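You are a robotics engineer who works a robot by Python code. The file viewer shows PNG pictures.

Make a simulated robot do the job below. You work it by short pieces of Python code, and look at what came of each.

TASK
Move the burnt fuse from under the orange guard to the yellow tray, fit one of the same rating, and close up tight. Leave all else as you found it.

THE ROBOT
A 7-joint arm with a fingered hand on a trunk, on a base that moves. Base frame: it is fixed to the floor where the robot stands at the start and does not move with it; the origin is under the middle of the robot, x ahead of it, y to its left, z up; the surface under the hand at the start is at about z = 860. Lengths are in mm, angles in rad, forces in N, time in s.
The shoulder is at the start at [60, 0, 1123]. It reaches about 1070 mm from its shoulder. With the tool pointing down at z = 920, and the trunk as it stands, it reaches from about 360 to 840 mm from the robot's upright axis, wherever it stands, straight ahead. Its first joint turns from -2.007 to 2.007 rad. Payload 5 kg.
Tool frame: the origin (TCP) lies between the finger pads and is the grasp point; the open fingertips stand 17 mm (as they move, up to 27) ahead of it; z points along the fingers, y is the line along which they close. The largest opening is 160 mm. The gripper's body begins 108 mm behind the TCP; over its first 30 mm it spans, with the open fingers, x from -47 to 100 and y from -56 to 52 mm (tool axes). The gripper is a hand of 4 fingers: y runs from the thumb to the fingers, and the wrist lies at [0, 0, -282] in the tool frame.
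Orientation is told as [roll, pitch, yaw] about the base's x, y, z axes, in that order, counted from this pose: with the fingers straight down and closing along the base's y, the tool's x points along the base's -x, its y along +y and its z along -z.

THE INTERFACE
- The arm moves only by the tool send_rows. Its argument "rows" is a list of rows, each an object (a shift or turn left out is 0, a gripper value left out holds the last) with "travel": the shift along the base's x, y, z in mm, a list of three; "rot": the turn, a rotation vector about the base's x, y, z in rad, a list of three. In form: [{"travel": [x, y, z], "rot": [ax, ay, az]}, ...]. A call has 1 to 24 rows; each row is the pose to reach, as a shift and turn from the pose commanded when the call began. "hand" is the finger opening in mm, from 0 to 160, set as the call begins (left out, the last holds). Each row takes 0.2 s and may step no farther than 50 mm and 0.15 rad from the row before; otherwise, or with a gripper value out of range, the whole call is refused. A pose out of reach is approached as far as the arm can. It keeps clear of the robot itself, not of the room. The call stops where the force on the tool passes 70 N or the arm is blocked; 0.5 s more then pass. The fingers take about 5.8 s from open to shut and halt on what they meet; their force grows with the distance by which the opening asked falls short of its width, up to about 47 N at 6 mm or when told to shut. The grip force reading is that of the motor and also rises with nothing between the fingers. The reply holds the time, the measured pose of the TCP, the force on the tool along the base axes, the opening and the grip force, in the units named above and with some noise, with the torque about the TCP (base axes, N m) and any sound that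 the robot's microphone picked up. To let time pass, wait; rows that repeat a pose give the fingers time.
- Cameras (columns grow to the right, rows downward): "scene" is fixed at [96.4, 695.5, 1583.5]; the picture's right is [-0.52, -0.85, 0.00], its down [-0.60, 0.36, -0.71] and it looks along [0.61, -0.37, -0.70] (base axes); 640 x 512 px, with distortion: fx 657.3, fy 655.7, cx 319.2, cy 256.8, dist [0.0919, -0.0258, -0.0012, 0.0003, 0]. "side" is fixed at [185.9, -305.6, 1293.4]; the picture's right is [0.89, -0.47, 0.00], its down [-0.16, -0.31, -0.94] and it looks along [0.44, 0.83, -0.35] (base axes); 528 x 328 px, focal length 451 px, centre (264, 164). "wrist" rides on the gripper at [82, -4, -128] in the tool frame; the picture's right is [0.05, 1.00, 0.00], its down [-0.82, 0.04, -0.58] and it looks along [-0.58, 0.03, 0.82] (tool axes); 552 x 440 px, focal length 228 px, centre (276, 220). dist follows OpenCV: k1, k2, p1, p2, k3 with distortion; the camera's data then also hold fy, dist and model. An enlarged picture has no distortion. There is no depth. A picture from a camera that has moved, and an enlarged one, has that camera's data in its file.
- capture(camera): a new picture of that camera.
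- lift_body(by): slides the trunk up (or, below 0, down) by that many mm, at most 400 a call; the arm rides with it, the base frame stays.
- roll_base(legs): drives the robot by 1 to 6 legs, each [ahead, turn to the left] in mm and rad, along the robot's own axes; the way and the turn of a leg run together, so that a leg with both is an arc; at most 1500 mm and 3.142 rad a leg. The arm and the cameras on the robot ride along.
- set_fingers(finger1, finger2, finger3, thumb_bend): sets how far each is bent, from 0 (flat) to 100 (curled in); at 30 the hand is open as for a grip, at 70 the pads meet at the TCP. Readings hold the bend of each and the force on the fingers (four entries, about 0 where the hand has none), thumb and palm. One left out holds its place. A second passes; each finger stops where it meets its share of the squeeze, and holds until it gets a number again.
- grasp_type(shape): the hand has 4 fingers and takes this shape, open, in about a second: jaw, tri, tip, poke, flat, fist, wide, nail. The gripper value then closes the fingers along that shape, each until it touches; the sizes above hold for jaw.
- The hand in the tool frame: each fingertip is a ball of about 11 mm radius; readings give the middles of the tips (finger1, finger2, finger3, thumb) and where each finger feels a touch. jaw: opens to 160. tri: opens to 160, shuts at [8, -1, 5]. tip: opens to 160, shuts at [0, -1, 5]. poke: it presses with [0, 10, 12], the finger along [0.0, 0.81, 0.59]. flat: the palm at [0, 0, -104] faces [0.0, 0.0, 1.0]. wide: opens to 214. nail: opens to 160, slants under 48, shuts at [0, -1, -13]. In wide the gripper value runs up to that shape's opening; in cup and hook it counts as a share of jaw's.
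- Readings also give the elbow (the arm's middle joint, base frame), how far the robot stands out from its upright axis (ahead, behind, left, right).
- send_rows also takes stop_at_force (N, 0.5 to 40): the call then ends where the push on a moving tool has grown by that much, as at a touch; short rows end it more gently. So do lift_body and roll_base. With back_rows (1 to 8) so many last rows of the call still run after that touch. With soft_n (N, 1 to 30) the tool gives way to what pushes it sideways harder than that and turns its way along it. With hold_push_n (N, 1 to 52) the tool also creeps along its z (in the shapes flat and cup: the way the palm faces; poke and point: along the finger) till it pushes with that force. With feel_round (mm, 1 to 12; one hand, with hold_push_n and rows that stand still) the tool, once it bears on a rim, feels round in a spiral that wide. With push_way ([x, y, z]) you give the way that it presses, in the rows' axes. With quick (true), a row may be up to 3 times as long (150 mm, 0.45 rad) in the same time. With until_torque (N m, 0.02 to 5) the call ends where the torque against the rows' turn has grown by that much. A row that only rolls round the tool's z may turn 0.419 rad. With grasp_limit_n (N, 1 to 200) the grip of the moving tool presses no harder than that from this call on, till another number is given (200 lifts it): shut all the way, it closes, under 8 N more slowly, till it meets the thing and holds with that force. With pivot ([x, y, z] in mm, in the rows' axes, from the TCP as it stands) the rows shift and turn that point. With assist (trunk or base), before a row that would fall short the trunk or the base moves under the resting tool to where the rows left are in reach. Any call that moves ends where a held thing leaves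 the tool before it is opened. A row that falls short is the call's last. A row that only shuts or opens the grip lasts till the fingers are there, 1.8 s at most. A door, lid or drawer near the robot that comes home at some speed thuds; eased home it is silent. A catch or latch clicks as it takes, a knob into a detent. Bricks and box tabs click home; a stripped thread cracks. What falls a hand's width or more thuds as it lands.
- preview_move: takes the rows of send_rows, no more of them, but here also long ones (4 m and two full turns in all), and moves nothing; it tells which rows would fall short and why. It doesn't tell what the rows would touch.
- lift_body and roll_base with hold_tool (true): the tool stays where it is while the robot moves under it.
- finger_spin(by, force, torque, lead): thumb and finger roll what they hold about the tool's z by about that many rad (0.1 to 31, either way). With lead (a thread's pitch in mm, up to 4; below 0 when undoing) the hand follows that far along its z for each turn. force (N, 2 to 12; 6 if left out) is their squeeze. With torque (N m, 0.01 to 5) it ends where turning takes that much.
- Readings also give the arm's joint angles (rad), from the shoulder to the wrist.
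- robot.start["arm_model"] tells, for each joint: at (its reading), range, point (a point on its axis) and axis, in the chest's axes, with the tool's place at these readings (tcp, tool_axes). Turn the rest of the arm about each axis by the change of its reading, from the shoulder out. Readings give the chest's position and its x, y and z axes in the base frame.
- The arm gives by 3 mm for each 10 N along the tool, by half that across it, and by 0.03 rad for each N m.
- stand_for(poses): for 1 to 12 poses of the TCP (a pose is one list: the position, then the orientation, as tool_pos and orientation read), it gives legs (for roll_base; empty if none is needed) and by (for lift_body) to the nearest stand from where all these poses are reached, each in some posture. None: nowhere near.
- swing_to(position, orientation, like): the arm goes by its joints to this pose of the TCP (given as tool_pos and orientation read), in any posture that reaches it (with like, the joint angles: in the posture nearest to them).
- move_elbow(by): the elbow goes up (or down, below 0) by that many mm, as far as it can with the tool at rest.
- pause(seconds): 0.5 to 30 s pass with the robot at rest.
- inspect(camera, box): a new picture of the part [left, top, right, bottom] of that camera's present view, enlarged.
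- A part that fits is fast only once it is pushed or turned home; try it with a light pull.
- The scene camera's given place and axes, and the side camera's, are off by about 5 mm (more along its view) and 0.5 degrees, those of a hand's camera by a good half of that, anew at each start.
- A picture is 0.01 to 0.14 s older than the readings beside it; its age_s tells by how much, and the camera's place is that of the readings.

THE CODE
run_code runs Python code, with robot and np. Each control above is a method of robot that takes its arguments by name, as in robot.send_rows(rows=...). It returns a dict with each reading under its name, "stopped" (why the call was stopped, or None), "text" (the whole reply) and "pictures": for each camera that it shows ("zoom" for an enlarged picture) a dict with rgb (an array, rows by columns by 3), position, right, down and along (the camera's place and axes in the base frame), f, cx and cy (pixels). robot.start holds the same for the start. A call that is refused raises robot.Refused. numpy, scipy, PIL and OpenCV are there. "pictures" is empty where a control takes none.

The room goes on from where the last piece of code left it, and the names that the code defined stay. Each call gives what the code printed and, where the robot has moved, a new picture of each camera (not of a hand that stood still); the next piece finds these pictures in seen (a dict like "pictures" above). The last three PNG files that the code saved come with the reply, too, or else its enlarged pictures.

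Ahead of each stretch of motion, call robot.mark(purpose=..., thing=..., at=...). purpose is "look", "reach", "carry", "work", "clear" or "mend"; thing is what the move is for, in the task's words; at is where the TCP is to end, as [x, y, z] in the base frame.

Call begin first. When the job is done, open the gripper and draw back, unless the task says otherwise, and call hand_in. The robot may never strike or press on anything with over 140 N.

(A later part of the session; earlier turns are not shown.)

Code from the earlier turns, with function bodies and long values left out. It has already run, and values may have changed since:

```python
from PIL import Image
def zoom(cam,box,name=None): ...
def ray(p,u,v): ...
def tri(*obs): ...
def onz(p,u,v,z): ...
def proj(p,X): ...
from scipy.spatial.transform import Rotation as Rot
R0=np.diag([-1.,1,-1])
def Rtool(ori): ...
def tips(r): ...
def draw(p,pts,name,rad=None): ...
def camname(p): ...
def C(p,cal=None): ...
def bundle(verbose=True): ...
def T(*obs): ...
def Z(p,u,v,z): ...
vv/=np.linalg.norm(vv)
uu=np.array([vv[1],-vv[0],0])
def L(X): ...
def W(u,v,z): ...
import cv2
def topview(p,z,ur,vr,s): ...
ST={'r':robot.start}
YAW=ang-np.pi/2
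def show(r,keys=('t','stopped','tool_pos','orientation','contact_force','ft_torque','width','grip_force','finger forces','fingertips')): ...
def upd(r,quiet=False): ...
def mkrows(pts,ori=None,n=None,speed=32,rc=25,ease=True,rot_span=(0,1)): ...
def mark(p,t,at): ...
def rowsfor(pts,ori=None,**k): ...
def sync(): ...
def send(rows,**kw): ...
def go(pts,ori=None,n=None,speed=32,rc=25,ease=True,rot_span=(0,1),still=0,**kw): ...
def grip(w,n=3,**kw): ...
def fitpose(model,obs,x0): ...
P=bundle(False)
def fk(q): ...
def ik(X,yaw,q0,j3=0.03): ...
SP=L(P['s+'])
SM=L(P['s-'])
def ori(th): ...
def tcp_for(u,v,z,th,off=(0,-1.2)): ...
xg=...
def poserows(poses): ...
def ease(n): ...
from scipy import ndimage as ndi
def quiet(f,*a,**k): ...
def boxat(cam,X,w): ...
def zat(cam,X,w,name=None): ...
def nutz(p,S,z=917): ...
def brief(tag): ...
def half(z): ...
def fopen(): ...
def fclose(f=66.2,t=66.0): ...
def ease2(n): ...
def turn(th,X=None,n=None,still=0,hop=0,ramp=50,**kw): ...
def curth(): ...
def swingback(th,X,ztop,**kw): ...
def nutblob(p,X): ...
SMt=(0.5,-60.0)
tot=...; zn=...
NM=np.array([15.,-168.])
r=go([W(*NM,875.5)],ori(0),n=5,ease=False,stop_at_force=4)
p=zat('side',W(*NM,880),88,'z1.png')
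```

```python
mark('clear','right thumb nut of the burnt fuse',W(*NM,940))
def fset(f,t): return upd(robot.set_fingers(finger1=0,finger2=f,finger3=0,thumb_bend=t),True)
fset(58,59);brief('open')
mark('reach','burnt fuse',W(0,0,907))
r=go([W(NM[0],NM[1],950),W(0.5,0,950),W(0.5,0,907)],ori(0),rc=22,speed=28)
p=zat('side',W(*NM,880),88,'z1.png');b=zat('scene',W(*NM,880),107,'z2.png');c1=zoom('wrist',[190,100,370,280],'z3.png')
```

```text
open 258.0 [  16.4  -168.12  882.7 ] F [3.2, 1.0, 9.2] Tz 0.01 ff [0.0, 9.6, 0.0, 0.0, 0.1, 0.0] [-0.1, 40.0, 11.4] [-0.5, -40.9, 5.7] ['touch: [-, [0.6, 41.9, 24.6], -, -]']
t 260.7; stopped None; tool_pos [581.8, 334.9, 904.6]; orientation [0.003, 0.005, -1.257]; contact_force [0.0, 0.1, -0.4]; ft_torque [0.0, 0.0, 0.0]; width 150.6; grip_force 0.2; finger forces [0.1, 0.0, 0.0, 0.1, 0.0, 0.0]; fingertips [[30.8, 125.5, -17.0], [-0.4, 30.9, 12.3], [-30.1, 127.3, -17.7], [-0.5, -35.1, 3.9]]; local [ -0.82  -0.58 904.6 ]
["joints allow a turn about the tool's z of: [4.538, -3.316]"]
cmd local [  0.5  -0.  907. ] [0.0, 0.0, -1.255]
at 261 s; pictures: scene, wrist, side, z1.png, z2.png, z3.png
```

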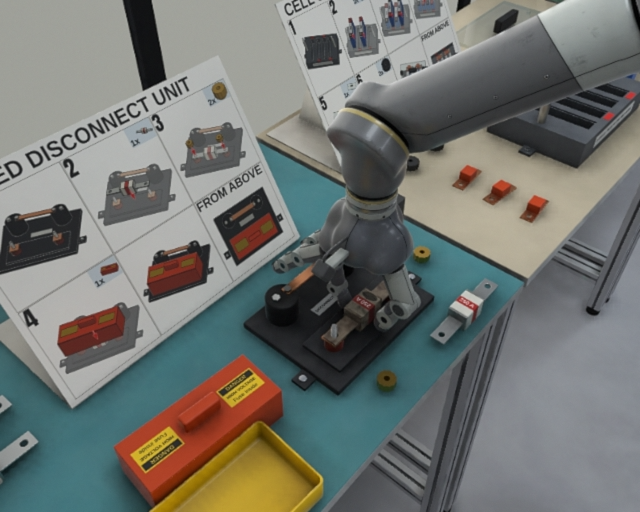

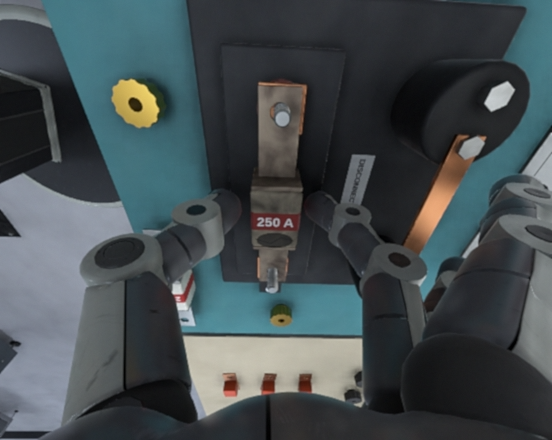

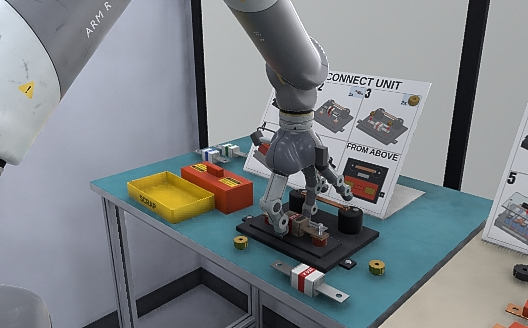

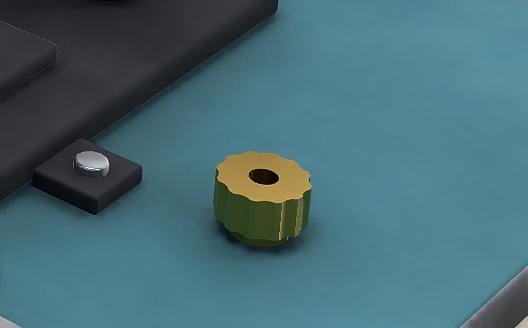

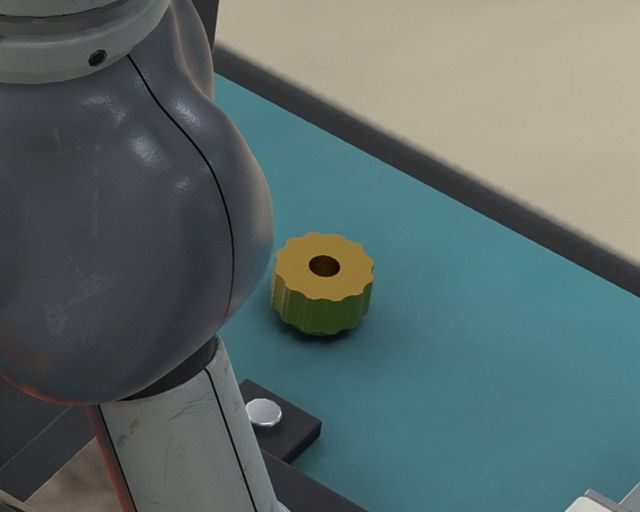

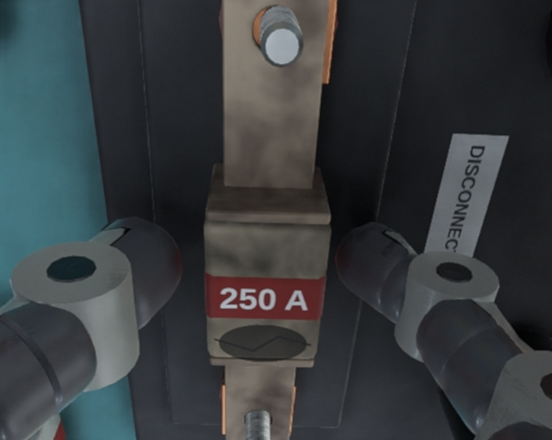

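```python
X,e=T((p,263.5,176.5),(b,324.5,266));NMm=L(X);print(NMm,e)
ST['cmd']=ST['cmd']-0.6*uu-np.array([0,0,1.8])
r=quiet(go,[W(0,0,908)],ori(0),n=1)
r=fset(65.3,64.6);brief('close')
mark('carry','burnt fuse',W(-60,315,890))
if min(r['finger forces'][1],r['finger forces'][4])>4:
    r=go([W(-0.3,0,940)],ori(0),n=6,stop_at_force=8)
p=zat('side',W(0,0,925),110,'z1.png');b=zat('scene',W(0,0,925),130,'z2.png')
```

```text
[  13.72 -168.63  878.12] [0.23 0.23]
close 262.5 [ -1.41   1.5  906.2 ] F [0.0, -0.7, 0.1] Tz -0.01 ff [0.0, 8.9, 0.0, 0.0, 9.1, 0.0] [-0.1, 23.1, 7.9] [0.1, -25.1, 3.9] ['touch: [-, [-0.5, 16.1, 6.9], -, [0.7, -14.2, 4.4]]']
t 264.2; stopped None; tool_pos [581.1, 335.2, 938.4]; orientation [0.004, 0.005, -1.257]; contact_force [-0.2, 0.1, -1.0]; ft_torque [0.01, -0.02, 0.01]; width 140.1; grip_force 9.3; finger forces [0.0, 9.2, 0.0, 0.0, 9.2, 0.0]; fingertips [[30.8, 125.5, -17.0], [-0.1, 23.1, 7.9], [-30.1, 127.3, -17.7], [0.3, -24.5, 4.3]]; local [ -1.4   -0.08 938.4 ]
['touch: [-, [0.4, 16.3, 6.5], -, [-1.0, -14.1, 3.7]]', "joints allow a turn about the tool's z of: [4.712, -3.316]"]
cmd local [ -0.3   0.  940. ] [0.0, 0.0, -1.255]
at 264 s; pictures: scene, wrist, side, z1.png, z2.png
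```

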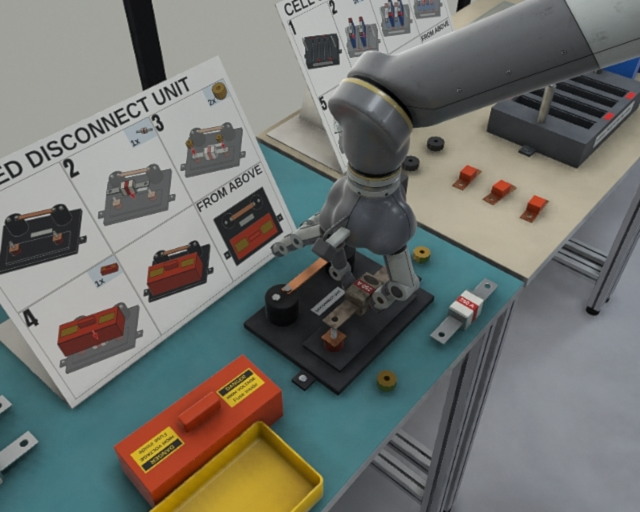

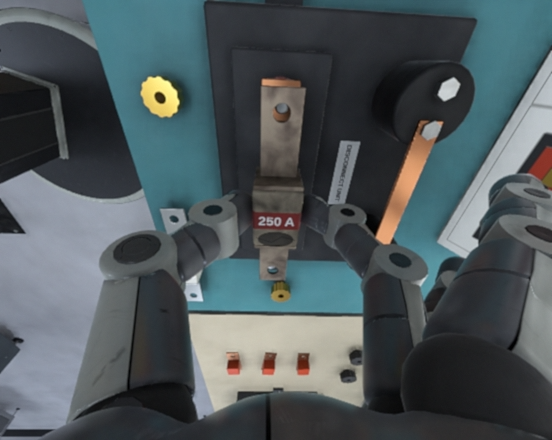

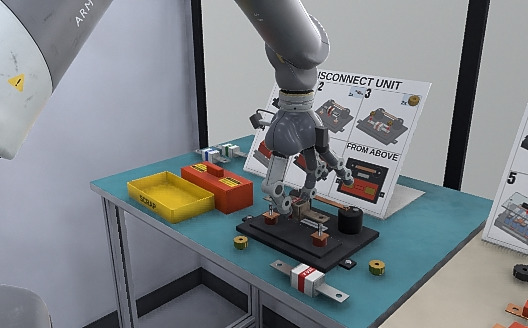

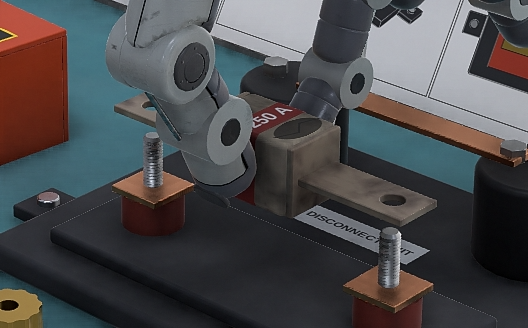

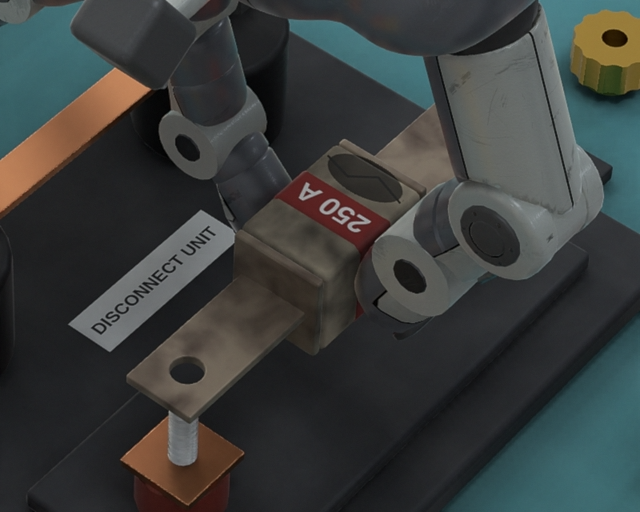

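```python
ta=zoom('scene',[140,400,330,512],'z1.png');tb=zoom('side',[120,160,230,228],'z2.png');fw=zoom('wrist',[170,70,390,290],'z3.png');RF=ST['r'];fs,fc=p,b
```

```text
at 264 s; pictures: z1.png, z2.png, z3.png
```

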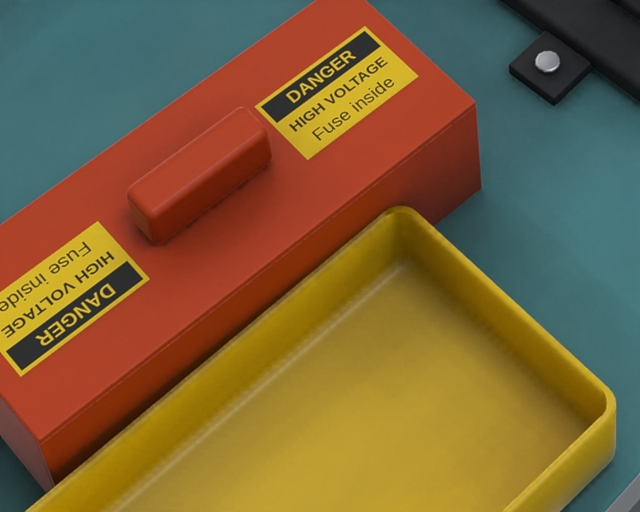

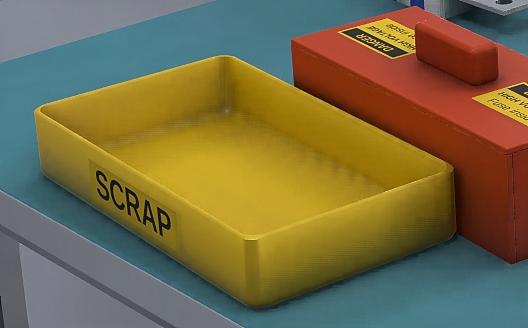

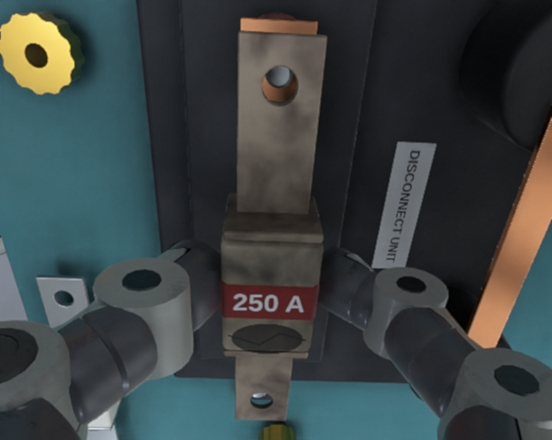

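```python
for z in (891,893,895):
    print(z,'far rim',L(Z(ta,385,211,z))[:2],L(Z(ta,32,510,z))[:2],L(Z(tb,238,59,z))[:2],L(Z(tb,445,162,z))[:2],'near rim',L(Z(ta,608,417,z))[:2],L(Z(ta,510,510,z))[:2],L(Z(tb,42,115,z))[:2],L(Z(tb,240,235,z))[:2])
print('ends',L(Z(ta,420,215,893)),L(Z(ta,605,388,893)),L(Z(tb,50,103,893)),L(Z(tb,210,57,893)))
hp,e1=T((fc,187,370),(fw,279,85));hm,e2=T((fs,393,200),(fw,261,400));print(L(hp),e1,L(hm),e2)
Rt=Rtool(RF['orientation']);print('in tool',(hp-RF['tool_pos'])@Rt,(hm-RF['tool_pos'])@Rt)
```

```text
891 far rim [-10.84 217.79] [ -3.12 367.73] [  5.75 411.57] [ -5.62 231.22] near rim [-120.18  224.13] [-117.25  268.14] [-103.25  418.08] [-114.89  235.63]
893 far rim [-11.81 218.58] [ -4.12 368.08] [  2.84 407.09] [ -8.47 227.64] near rim [-120.84  224.9 ] [-117.91  268.77] [-105.62  413.56] [-117.19  232.03]
895 far rim [-12.78 219.36] [ -5.11 368.43] [ -0.06 402.61] [-11.31 224.06] near rim [-121.49  225.66] [-118.57  269.41] [-107.98  409.05] [-119.49  228.43]
ends [-22.17 211.65 893.  ] [-113.46  217.91  893.  ] [-94.94 424.5  893.  ] [ -5.38 420.13 893.  ]
[ -0.04  58.14 930.11] [0.11 0.11] [ -0.58 -61.06 931.95] [0.14 0.14]
in tool [58.18  1.21  8.58] [-61.01   0.91   6.15]
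at 264 s; pictures: none, as the robot has not moved
```

```python
def chain(nodes,k=6):
    o=[]
    for a,b in zip(nodes[:-1],nodes[1:]):
        for t in np.linspace(0,1,k): o.append(np.array(a)*(1-t)+np.array(b)*t)
    return o
HS=np.array(chain([(0,26,7,10.5),(0,46,-10.5,11.5),(0,62,-51,13)])+chain([(0,-27.5,4.3,12),(0,-40.5,-19,13),(0,-62.5,-53,15)])+sum([chain([(x,127,-17,12),(x,108,-36,12),(x,80,-67,13)]) for x in (30,-30)],[]))
FS=np.array([(x-1.4,y+1,9+z,0) for x in (23,-23) for y in (15,-15) for z in (15.5,)]+[(x-1.4,y+1,10.5,0) for x in (72,-72) for y in (11,-11)])
def boxd(Pn,c,yaw,h,top):
    d=Pn[:,:2]-c;cs,sn=np.cos(yaw),np.sin(yaw);a=np.abs(d[:,0]*cs+d[:,1]*sn)-h[0];b=np.abs(-d[:,0]*sn+d[:,1]*cs)-h[1];q=np.c_[a,b,Pn[:,2]-top]
    return np.linalg.norm(np.maximum(q,0),axis=1)+np.minimum(q.max(1),0)
tc=np.array([-60.5,317]);ty=-0.058;e1=np.array([np.cos(ty),np.sin(ty)]);e2=np.array([-np.sin(ty),np.cos(ty)])
BOX=[(tc+54.5*e1,ty,(1.5,104),894.5),(tc-54.5*e1,ty,(1.5,104),894.5),(tc+102.5*e2,ty,(56,1.5),894.5),(tc-102.5*e2,ty,(56,1.5),894.5),(xg[:2],xg[5],(37,91),917),(xg[:2],xg[5],(7.5,25),937)]
def Rloc(th,tilt): return Rot.from_euler('z',np.radians(th)-np.pi/2).as_matrix()@Rot.from_euler('x',tilt).as_matrix()@R0
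def clr(u,v,th,tilt,gap=0):
    Rl=Rloc(th,tilt);z=864+gap-(FS[:,:3]@Rl.T)[:,2].min();S=np.r_[HS,FS];Pn=S[:,:3]@Rl.T+[u,v,z]
    return min((boxd(Pn,*B)-S[:,3]).min() for B in BOX),z
for tilt in (0,0.15,0.25,0.35,-0.15,-0.3):
    best=[]
    for th in list(range(-36,32,4))+list(range(144,212,4)):
        best.append(max((clr(u,v,th,tilt)[0],u,v,th) for u in range(-76,-46,2) for v in range(293,346,7)))
    best.sort(reverse=True);print(tilt,np.round(best[:4],1).tolist())
```

```text
0 [[3.8, -60.0, 342.0, 28.0], [3.3, -58.0, 342.0, 208.0], [2.2, -60.0, 342.0, 144.0], [0.9, -60.0, 335.0, 204.0]]
0.15 [[4.5, -58.0, 342.0, 24.0], [4.3, -60.0, 342.0, 28.0], [2.1, -68.0, 335.0, 208.0], [1.2, -70.0, 328.0, 144.0]]
0.25 [[3.7, -70.0, 342.0, 208.0], [2.8, -56.0, 328.0, 24.0], [2.5, -58.0, 293.0, -32.0], [2.2, -56.0, 321.0, 20.0]]
0.35 [[4.7, -72.0, 342.0, 208.0], [2.9, -52.0, 321.0, -36.0], [2.0, -74.0, 342.0, 204.0], [0.6, -50.0, 342.0, 20.0]]
-0.15 [[3.2, -54.0, 328.0, 204.0], [2.7, -54.0, 342.0, 148.0], [2.7, -56.0, 328.0, 208.0], [1.9, -54.0, 335.0, 152.0]]
-0.3 [[3.1, -50.0, 342.0, 144.0], [2.6, -48.0, 321.0, 148.0], [1.6, -48.0, 328.0, 200.0], [1.3, -48.0, 321.0, 156.0]]
at 264 s; pictures: none, as the robot has not moved
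```

```python
def orit(th,tilt): return (Rot.from_euler('z',YAW+np.radians(th))*Rot.from_euler('x',tilt)).as_euler('xyz')
best=max((clr(u,v,th,0.1)[0],u,v,th) for u in range(-64,-52,1) for v in range(330,347,3) for th in range(21,30));print(best,clr(*best[1:],0.1))
_,tu,tv,tth=best
ST['cmd']=ST['cmd']-np.array([0,0,0.8])
mark('carry','burnt fuse',W(tu,tv,889))
r=go([W(-1,2,962),W(-50,200,962),W(tu,tv,955),W(tu,tv,926)],orit(tth,0.1),rc=30,speed=34,rot_span=(0.15,0.9))
p=zat('side',W(tu,tv,900),130,'z1.png');c=zoom('wrist',[100,20,480,380],'z2.png')
```

```text
(np.float64(5.627830872914082), -60, 342, 27) (np.float64(5.627830872914082), np.float64(889.7752698823672))
t 267.7; stopped None; tool_pos [417.4, 641.1, 927.6]; orientation [0.097, 0.003, -0.784]; contact_force [-0.6, -0.1, -2.1]; ft_torque [0.02, 0.01, 0.0]; width 140.1; grip_force 8.9; finger forces [0.0, 9.1, 0.0, 0.0, 9.3, 0.0]; fingertips [[30.8, 125.5, -17.0], [-0.1, 23.1, 7.9], [-30.1, 127.3, -17.7], [0.3, -24.5, 4.3]]; local [-62.01 341.53 927.6 ]
['touch: [-, [0.6, 15.6, 7.3], -, [0.3, -14.0, 4.2]]', "joints allow a turn about the tool's z of: [3.84, -3.142]"]
cmd local [-60. 342. 926.] [0.1, 0.0, -0.784]
at 268 s; pictures: scene, wrist, side, z1.png, z2.png
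```

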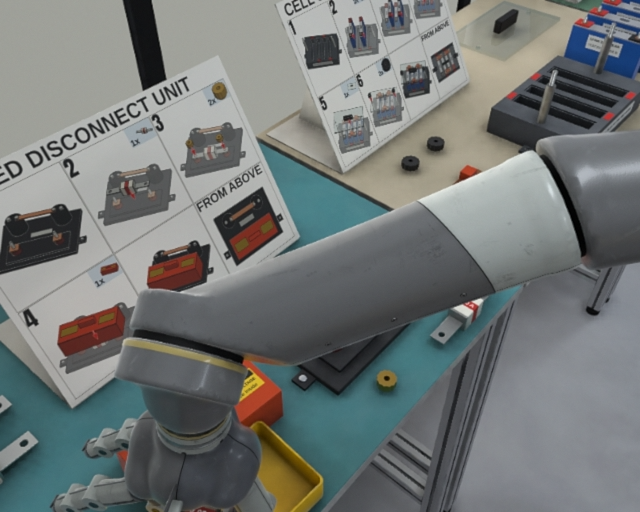

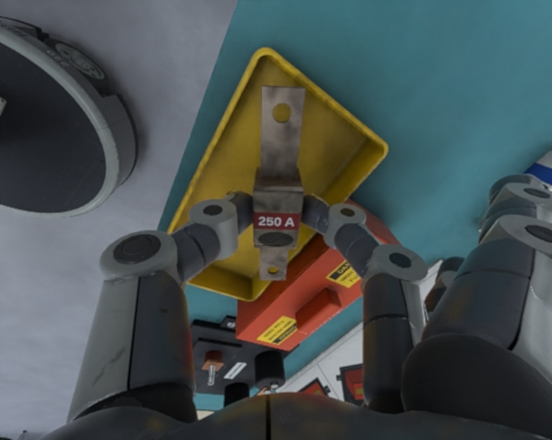

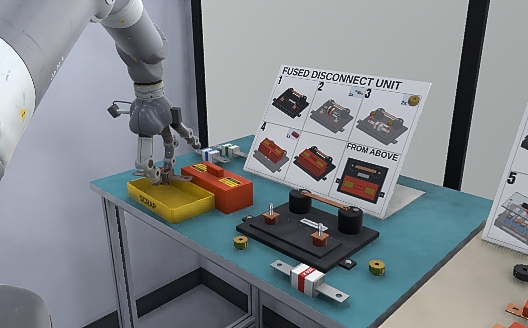

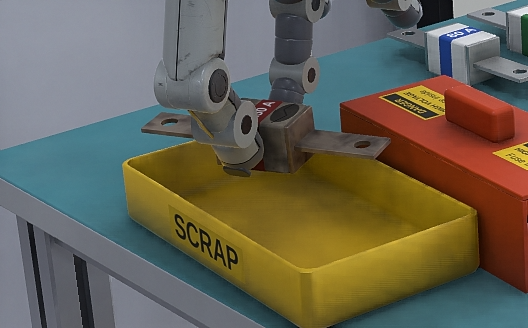

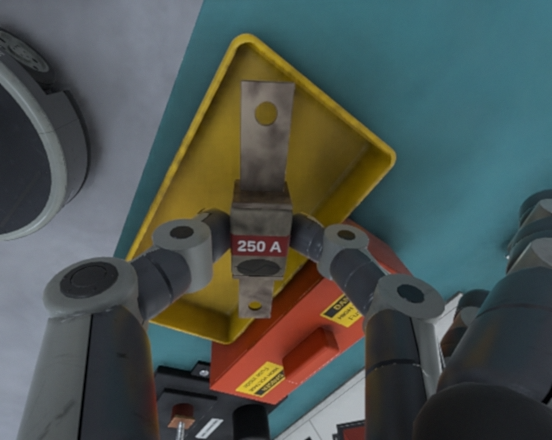

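```python
def tl(X): d=L(X)[:2]-tc;return np.array([d@e1,d@e2])
print('rim',[tl(Z(c,*q,894.5)) for q in [(228,60),(140,240),(270,54),(375,140),(375,183),(255,315)]])
r=ST['r'];Rt=Rtool(r['orientation']);print('blade',[tl(np.array(r['tool_pos'])+Rt@f[:3]) for f in FS[4:]])
r=go([W(tu+1.2,tv,897),W(tu+1.2,tv,884)],orit(tth,0.1),n=8,stop_at_force=2.5)
p=zat('side',W(tu,tv,900),130,'z1.png');c=zoom('wrist',[100,20,480,380],'z2.png')
```

```text
rim [array([-53.08,  82.64]), array([-52.88, -32.11]), array([-37.98,  95.16]), array([34.71, 94.57]), array([54.33, 76.35]), array([ 52.71, -59.63])]
blade [array([-27.38,  91.92]), array([-46.29,  80.87]), array([ 45.29, -32.4 ]), array([ 26.39, -43.44])]
t 270.1; stopped stopped in row 8: the force on the tool changed by as much as was asked; the commanded pose now lies on the row's line, as far along as the tool got; tool_pos [418.4, 641.8, 887.1]; orientation [0.097, 0.004, -0.784]; contact_force [0.9, 0.8, -0.2]; ft_torque [-0.03, 0.02, -0.04]; width 139.2; grip_force 9.5; finger forces [0.0, 9.5, 0.1, 0.0, 9.6, 0.0]; fingertips [[30.8, 125.5, -17.0], [0.1, 23.4, 8.4], [-30.1, 127.3, -17.7], [0.3, -24.5, 4.3]]; local [-60.84 341.89 887.1 ]
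['touch: [-, [-0.4, 17.0, 6.9], -, [0.2, -14.0, 3.2]]', "joints allow a turn about the tool's z of: [3.84, -3.316]", "stopped in row 8: the force on the tool changed by as much as was asked; the commanded pose now lies on the row's line, as far along as the tool got"]
cmd local [-60.84 341.89 887.1 ] [0.097, 0.004, -0.784]
at 270 s; pictures: scene, wrist, side, z1.png, z2.png
```

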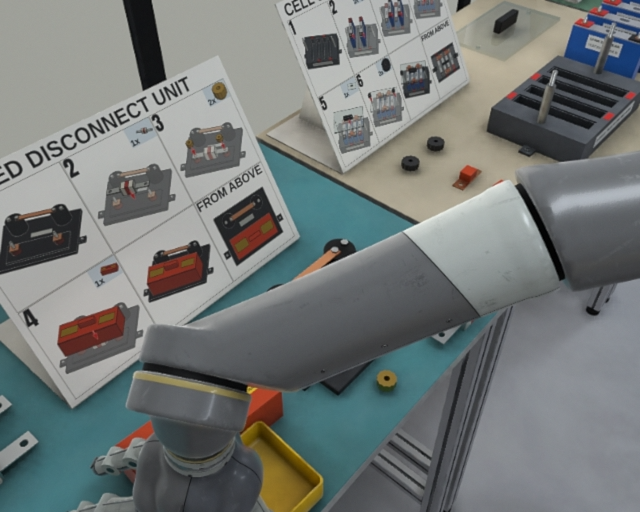

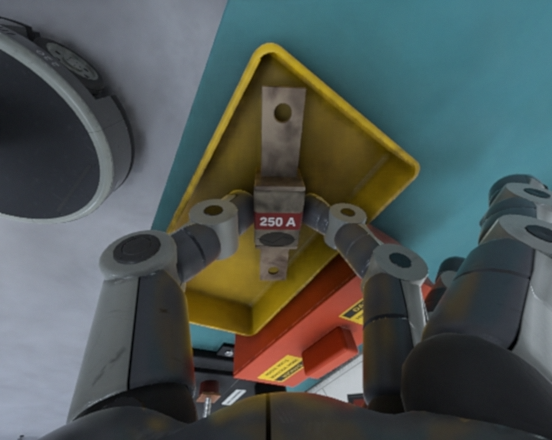

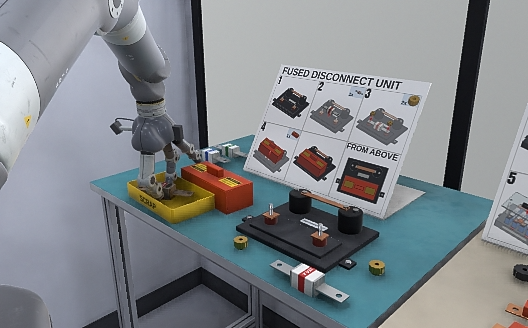

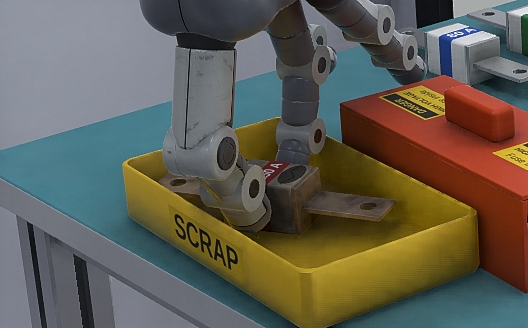

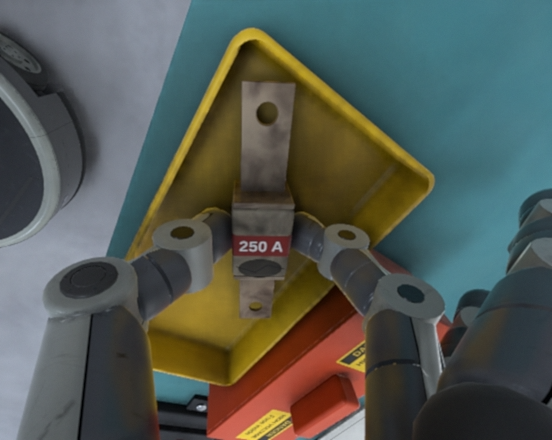

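```python
mark('clear','burnt fuse',W(tu,tv,950))
fset(60,60.5);brief('open')
FC=L((P['h+']+P['h-'])/2);print(FC)
mark('reach','new 250 A fuse',W(FC[0],FC[1],885))
r=go([W(tu,tv,958),W(-85,100,960),W(FC[0],FC[1],955),W(FC[0],FC[1],918)],ori(0),rc=28,speed=40,rot_span=(0.15,0.8))
c=zoom('wrist',[170,70,390,290],'z1.png');p=zoom('side',[120,160,230,228],'z2.png');b=zat('scene',W(*FC),130,'z3.png')
```

```text
open 271.4 [-60.59 342.33 887.3 ] F [-0.3, -0.2, -0.3] Tz -0.03 ff [0.1, 0.0, 0.0, 0.1, 0.0, 0.0] [0.0, 28.0, 6.5] [0.0, -32.6, 4.6] []
[ -98.94 -111.98  877.51]
t 275.1; stopped None; tool_pos [524.3, 198.3, 919.0]; orientation [-0.002, -0.002, -1.252]; contact_force [-0.6, -0.1, -0.1]; ft_torque [0.02, 0.0, -0.01]; width 147.8; grip_force 0.1; finger forces [0.0, 0.1, 0.1, 0.0, 0.1, 0.0]; fingertips [[30.8, 125.5, -17.0], [0.0, 29.7, 7.0], [-30.1, 127.3, -17.7], [0.0, -32.6, 4.6]]; local [ -97.9  -112.57  919.  ]
["joints allow a turn about the tool's z of: [4.887, -3.316]"]
cmd local [ -98.94 -111.98  918.  ] [0.0, 0.0, -1.255]
at 275 s; pictures: scene, wrist, side, z1.png, z2.png, z3.png
```

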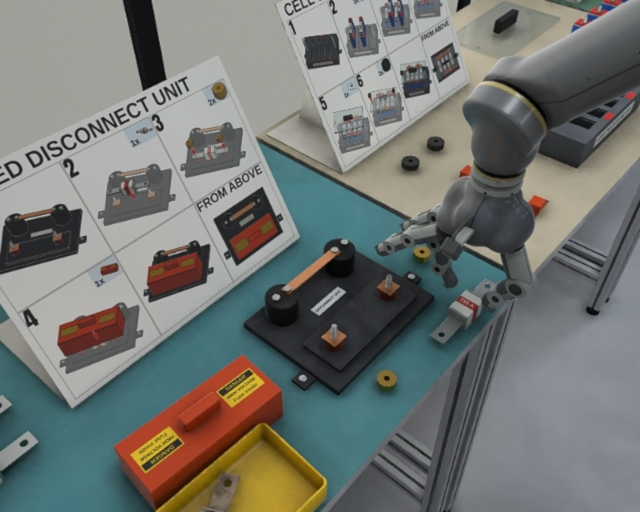

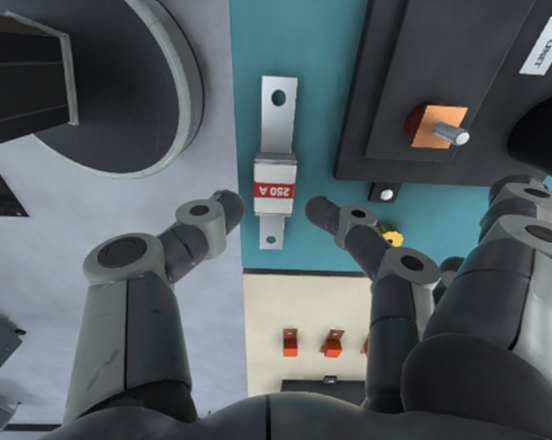

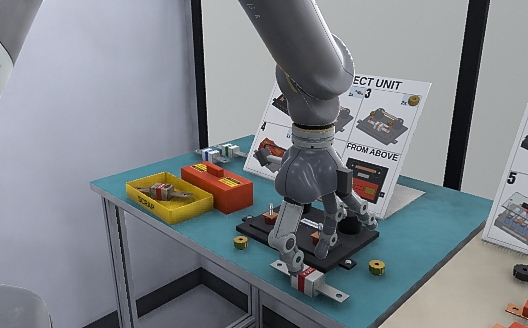

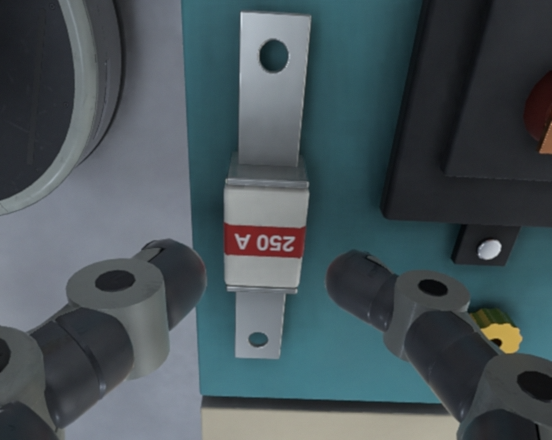

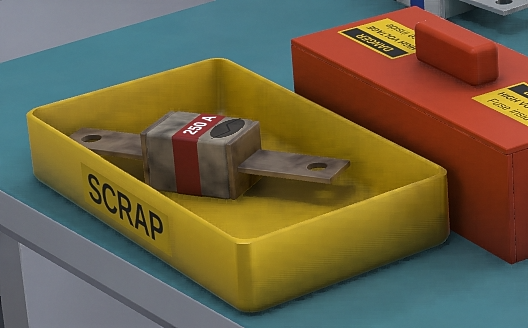

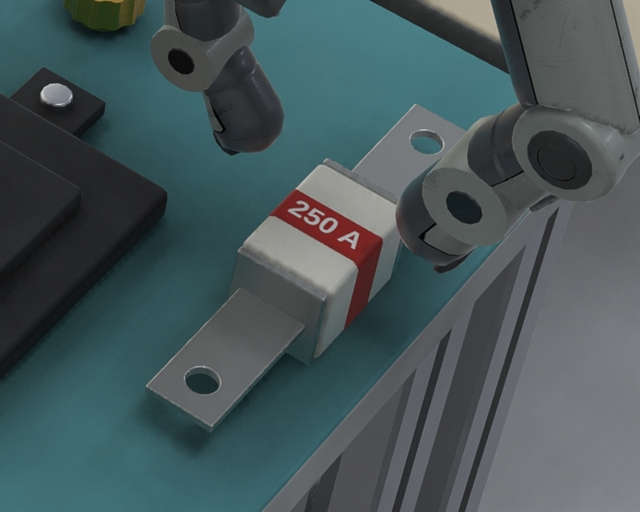

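```python
print(L(Z(c,273,55,877.5)),L(Z(c,258,340,877.5)))
r=go([W(FC[0]+0.2,FC[1]+0.3,884.2)],ori(0),n=5,stop_at_force=5)
if not r['stopped']:
    r=fset(65.5,64.7);brief('close')
c=zoom('wrist',[170,70,390,290],'z1.png')
```

```text
[-99.29 -53.19 877.5 ] [ -99.55 -173.81  877.5 ]
t 277.0; stopped None; tool_pos [522.8, 198.8, 884.7]; orientation [-0.002, -0.002, -1.252]; contact_force [-0.1, -0.5, 0.3]; ft_torque [0.01, -0.03, -0.02]; width 147.8; grip_force 0.0; finger forces [0.1, 0.1, 0.0, 0.0, 0.0, 0.0]; fingertips [[30.8, 125.5, -17.0], [0.0, 29.7, 7.0], [-30.1, 127.3, -17.7], [0.0, -32.6, 4.6]]; local [ -99.17 -111.63  884.7 ]
["joints allow a turn about the tool's z of: [4.712, -3.491]"]
cmd local [ -98.74 -111.68  884.2 ] [0.0, 0.0, -1.255]
close 278.3 [ -99.05 -111.57  884.5 ] F [0.6, -0.6, 0.2] Tz -0.03 ff [0.1, 9.9, 0.0, 0.0, 9.9, 0.0] [-0.5, 22.3, 6.9] [-0.4, -24.7, 3.9] ['touch: [-, [0.4, 15.0, 6.2], -, [0.0, -14.6, 3.4]]']
at 278 s; pictures: scene, wrist, side, z1.png
```

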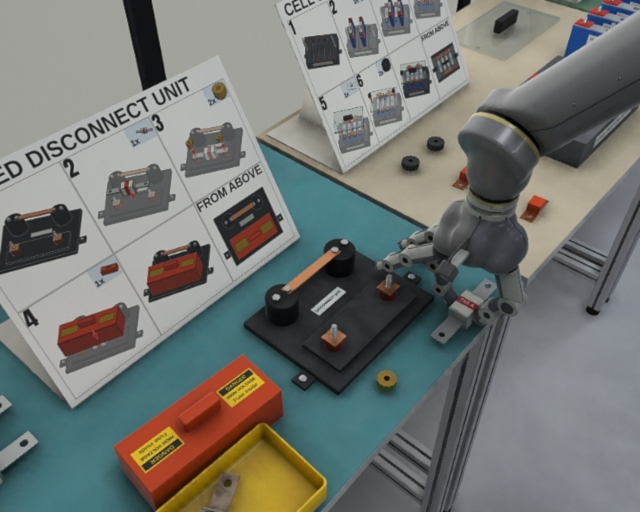

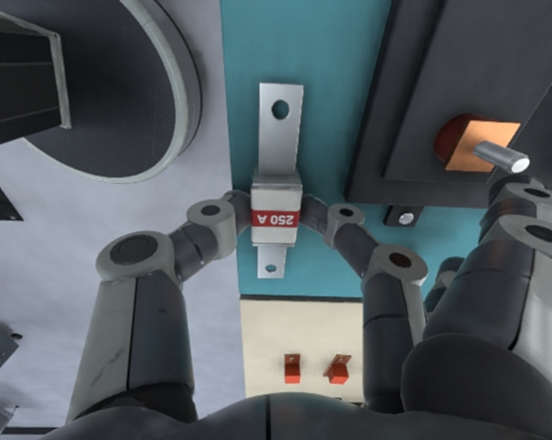

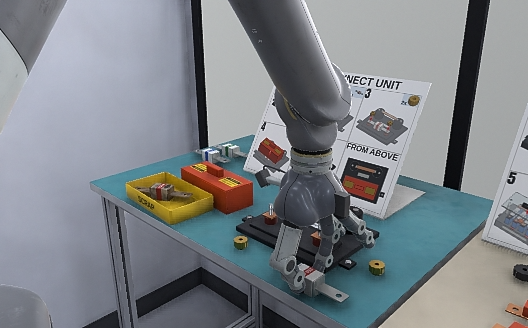

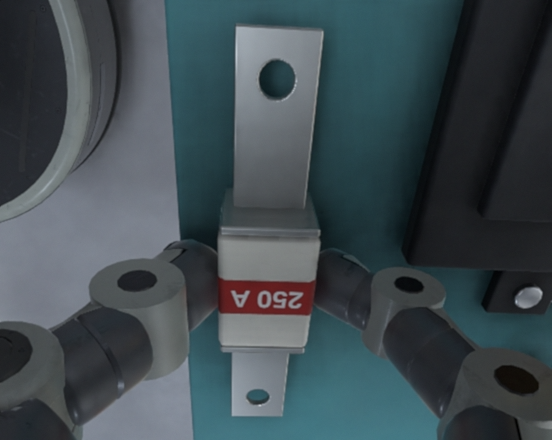

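```python
mark('carry','new 250 A fuse',W(-0.4,0.2,906))
r=go([W(FC[0],FC[1]+0.3,958),W(-0.2,0.4,958),W(-0.2,0.4,933)],ori(0),rc=25,speed=26)
def fuselook(z):
    global fw,fs,fc
    fw=zoom('wrist',[170,70,390,290],'z1.png');fs=zat('side',W(0,0,z),100,'z2.png');fc=zat('scene',W(0,0,z),120,'z3.png')
fuselook(920)
```

```text
t 281.1; stopped None; tool_pos [582.5, 336.3, 934.5]; orientation [0.0, 0.0, -1.252]; contact_force [0.4, 0.5, -1.3]; ft_torque [-0.03, -0.01, 0.02]; width 141.2; grip_force 9.5; finger forces [0.0, 10.0, 0.0, 0.0, 9.8, 0.0]; fingertips [[30.8, 125.5, -17.0], [-0.5, 22.3, 6.9], [-30.1, 127.3, -17.7], [-0.4, -24.7, 3.9]]; local [  0.28   0.53 934.5 ]
['touch: [-, [-0.2, 14.8, 6.2], -, [-0.4, -14.8, 3.4]]', "joints allow a turn about the tool's z of: [4.712, -3.316]"]
cmd local [ -0.2   0.4 933. ] [0.0, 0.0, -1.255]
at 281 s; pictures: scene, wrist, side, z1.png, z2.png, z3.png
```

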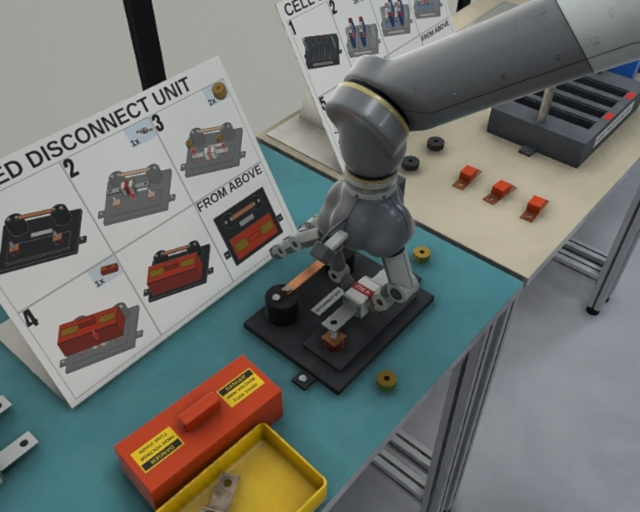

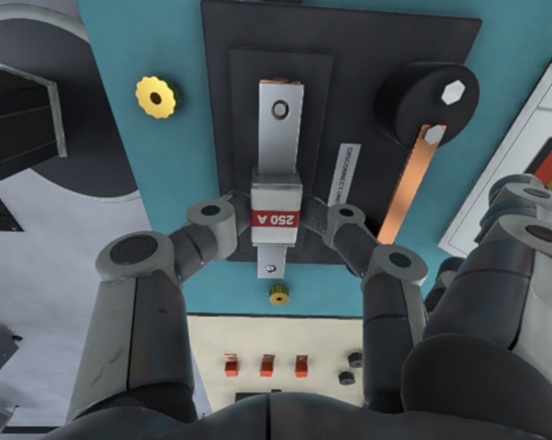

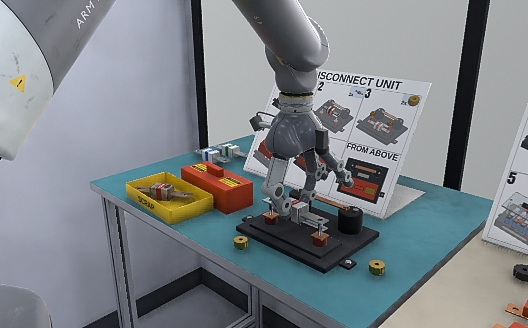

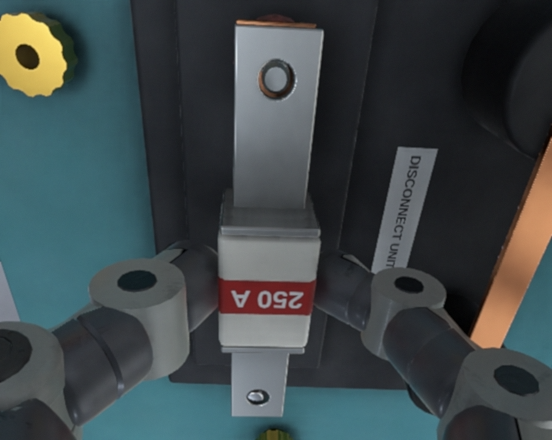

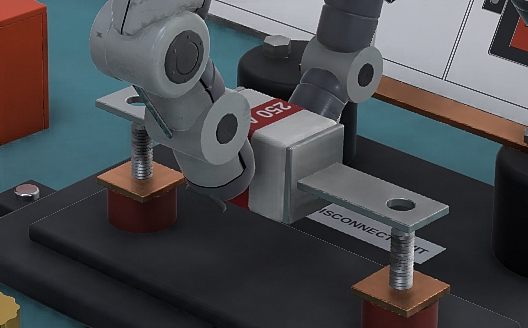

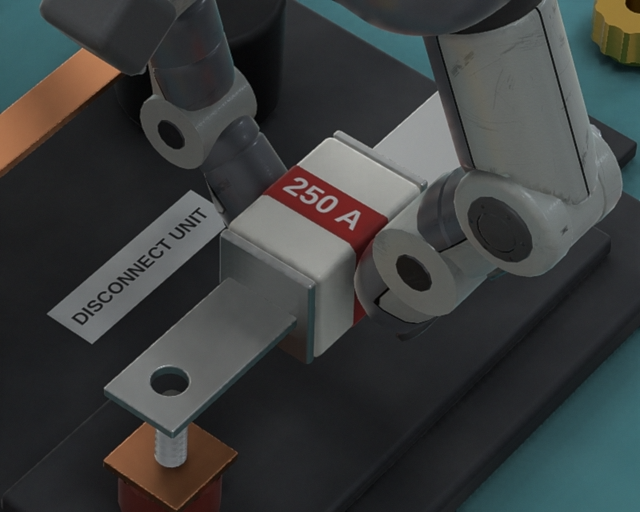

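```python
hp,e1_=T((fc,170,381),(fw,277,79));hm,e2_=T((fs,401.5,205),(fw,258,397));print(L(hp)-SP,e1_,L(hm)-SM,e2_)
d=((L(hp)-SP)+(L(hm)-SM))/2
if np.hypot(*d[:2])<1.3:
    r=go([W(-0.2-d[0]*0.7,0.4-d[1]*0.7,926),W(-0.2-d[0]*0.7,0.4-d[1]*0.7,903)],ori(0),n=10,ease=False,stop_at_force=4)
    fuselook(905)
```

```text
[ 0.24 -0.06  7.04] [0.21 0.21] [-0.75  0.12  9.26] [0.42 0.42]
t 283.8; stopped stopped in row 10: the force on the tool changed by as much as was asked; the commanded pose now lies on the row's line, as far along as the tool got; tool_pos [583.1, 336.2, 907.3]; orientation [0.001, 0.0, -1.252]; contact_force [-0.2, 0.0, 1.3]; ft_torque [0.0, 0.04, 0.03]; width 142.4; grip_force 4.5; finger forces [0.0, 4.0, 0.1, 0.0, 4.6, 0.0]; fingertips [[30.8, 125.5, -17.0], [0.2, 23.1, 6.6], [-30.1, 127.3, -17.7], [0.1, -26.4, 6.7]]; local [  0.82   0.25 907.3 ]
['touch: [-, [0.4, 14.4, 6.5], -, [-0.2, -15.8, 6.4]]', "joints allow a turn about the tool's z of: [4.538, -3.316]", "stopped in row 10: the force on the tool changed by as much as was asked; the commanded pose now lies on the row's line, as far along as the tool got"]
cmd local [  0.82   0.25 907.3 ] [0.001, 0.0, -1.252]
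at 284 s; pictures: scene, wrist, side, z1.png, z2.png, z3.png
```

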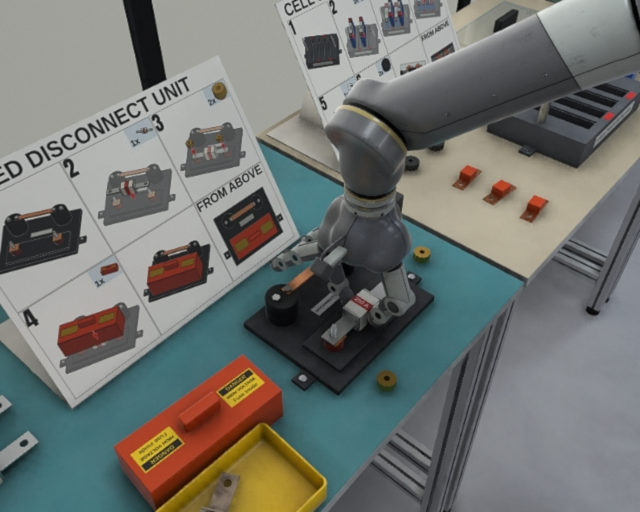

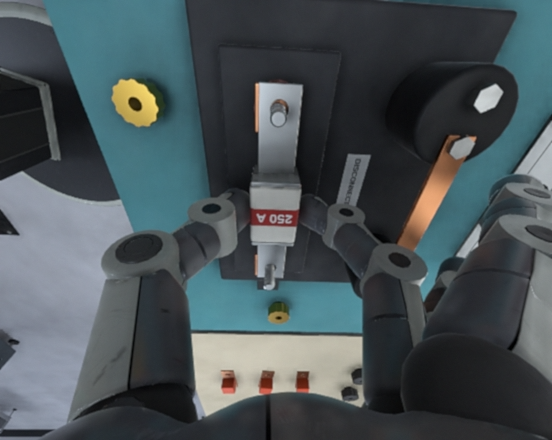

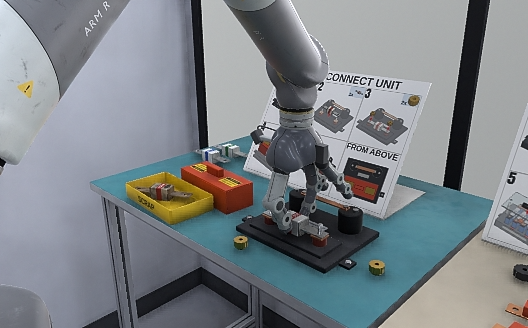

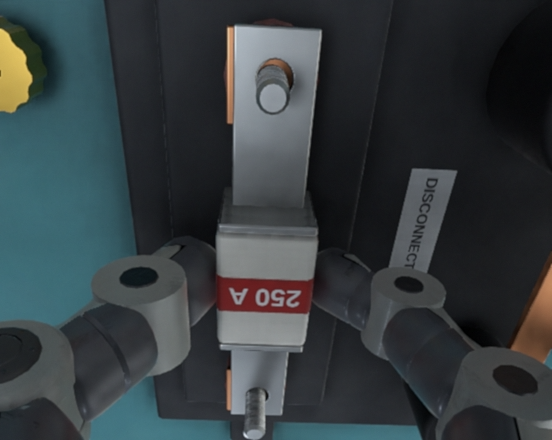

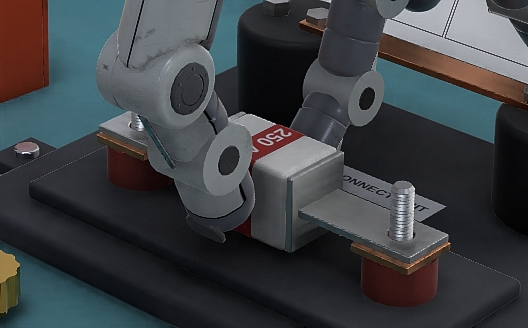

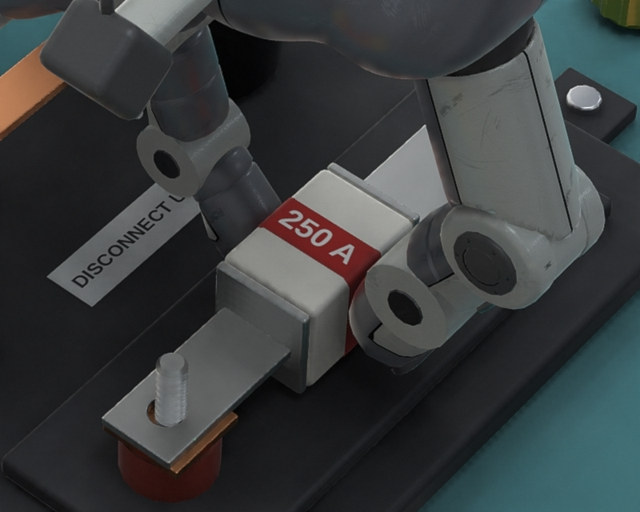

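```python
mark('clear','new 250 A fuse',W(0,0,948))
fset(59.5,60.5);brief('open')
ST['cmd']=ST['cmd']-np.array([0,0,0.6])
mark('reach','right thumb nut',W(NMm[0],NMm[1],880))
r=go([W(0.5,0.2,950),W(NMm[0]+0.8,NMm[1],950),W(NMm[0]+0.8,NMm[1],902)],orit(10,0.04),rc=22,speed=30,rot_span=(0.2,0.85))
c=zoom('wrist',[220,150,330,238],'z1.png');fs=zoom('side',[252,195,340,250],'z2.png');fc=zoom('scene',[308,264,415,350],'z3.png')
bl=nutblob(c,W(*NMm));print(L(Z(c,bl[1],bl[2],878)),NMm)
```

```text
open 285.0 [ -0.01  -0.01 905.  ] F [0.3, 0.4, -0.5] Tz 0.01 ff [0.0, 0.0, 0.0, 0.0, 0.0, 0.1] [0.5, 32.4, 5.9] [0.7, -32.9, 4.2] []
t 287.6; stopped None; tool_pos [648.6, 178.1, 901.0]; orientation [0.036, -0.001, -1.084]; contact_force [0.4, 0.4, 0.3]; ft_torque [0.02, 0.04, -0.01]; width 148.8; grip_force 0.1; finger forces [0.0, 0.1, 0.0, 0.1, 0.0, 0.0]; fingertips [[30.8, 125.5, -17.0], [0.5, 32.4, 5.9], [-30.1, 127.3, -17.7], [0.7, -32.9, 4.2]]; local [  13.98 -170.38  901.  ]
["joints allow a turn about the tool's z of: [4.887, -2.967]"]
cmd local [  14.52 -168.63  902.  ] [0.04, 0.0, -1.08]
[  14.91 -168.32  878.  ] [  13.72 -168.63  878.12]
at 288 s; pictures: scene, wrist, side, z1.png, z2.png, z3.png
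```

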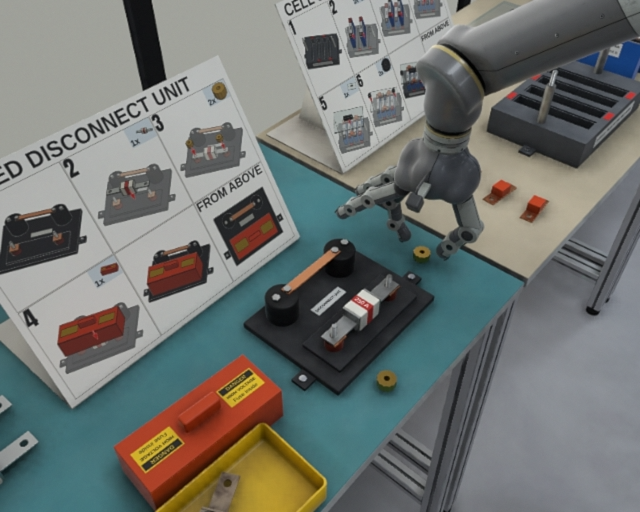

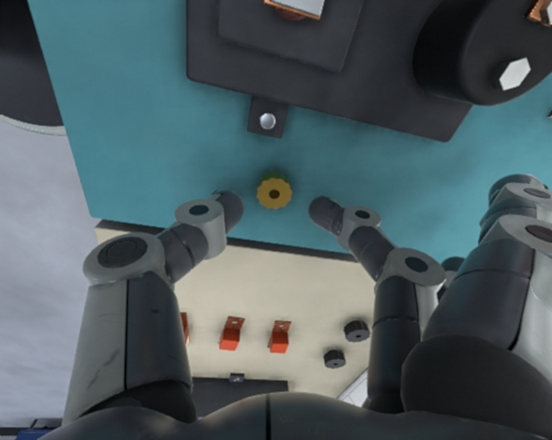

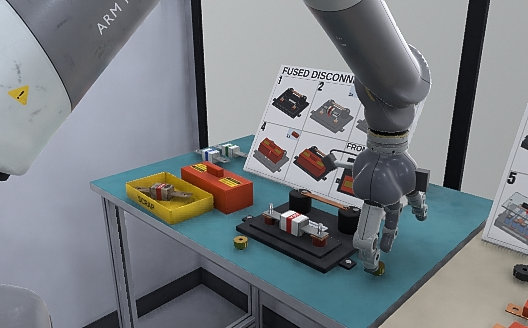

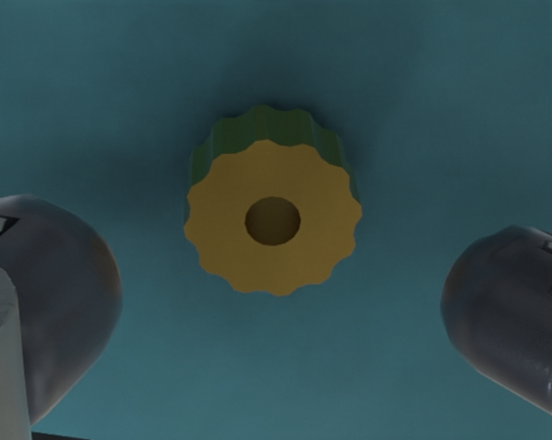

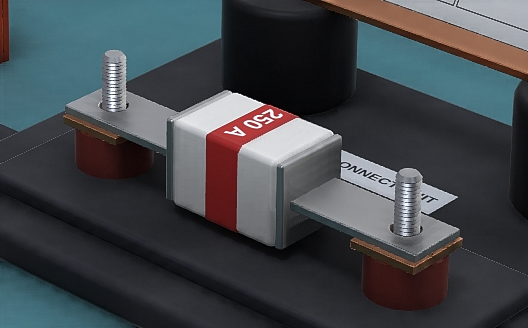

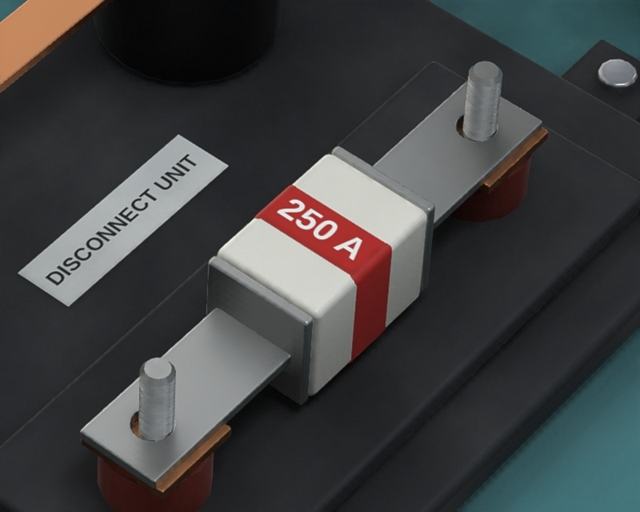

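```python
ST['cmd']=ST['cmd']-0.9*vv-np.array([0,0,0.6])
r=go([W(14.8,-168.3,886),W(14.8,-168.3,880.3)],orit(10,0.04),n=6,stop_at_force=2.5)
c=zoom('wrist',[220,170,330,258],'z1.png');fc=zat('scene',W(*NMm),107,'z3.png')
```

```text
t 289.0; stopped None; tool_pos [648.1, 181.4, 880.4]; orientation [0.036, -0.001, -1.084]; contact_force [0.4, 0.0, -0.2]; ft_torque [0.01, 0.04, 0.02]; width 148.8; grip_force 0.1; finger forces [0.0, 0.0, 0.1, 0.0, 0.0, 0.0]; fingertips [[30.8, 125.5, -17.0], [0.5, 32.4, 5.9], [-30.1, 127.3, -17.7], [0.7, -32.9, 4.2]]; local [  14.53 -167.08  880.4 ]
["joints allow a turn about the tool's z of: [4.712, -2.967]"]
cmd local [  14.8 -168.3  880.3] [0.04, 0.0, -1.08]
at 289 s; pictures: scene, wrist, side, z1.png, z3.png
```

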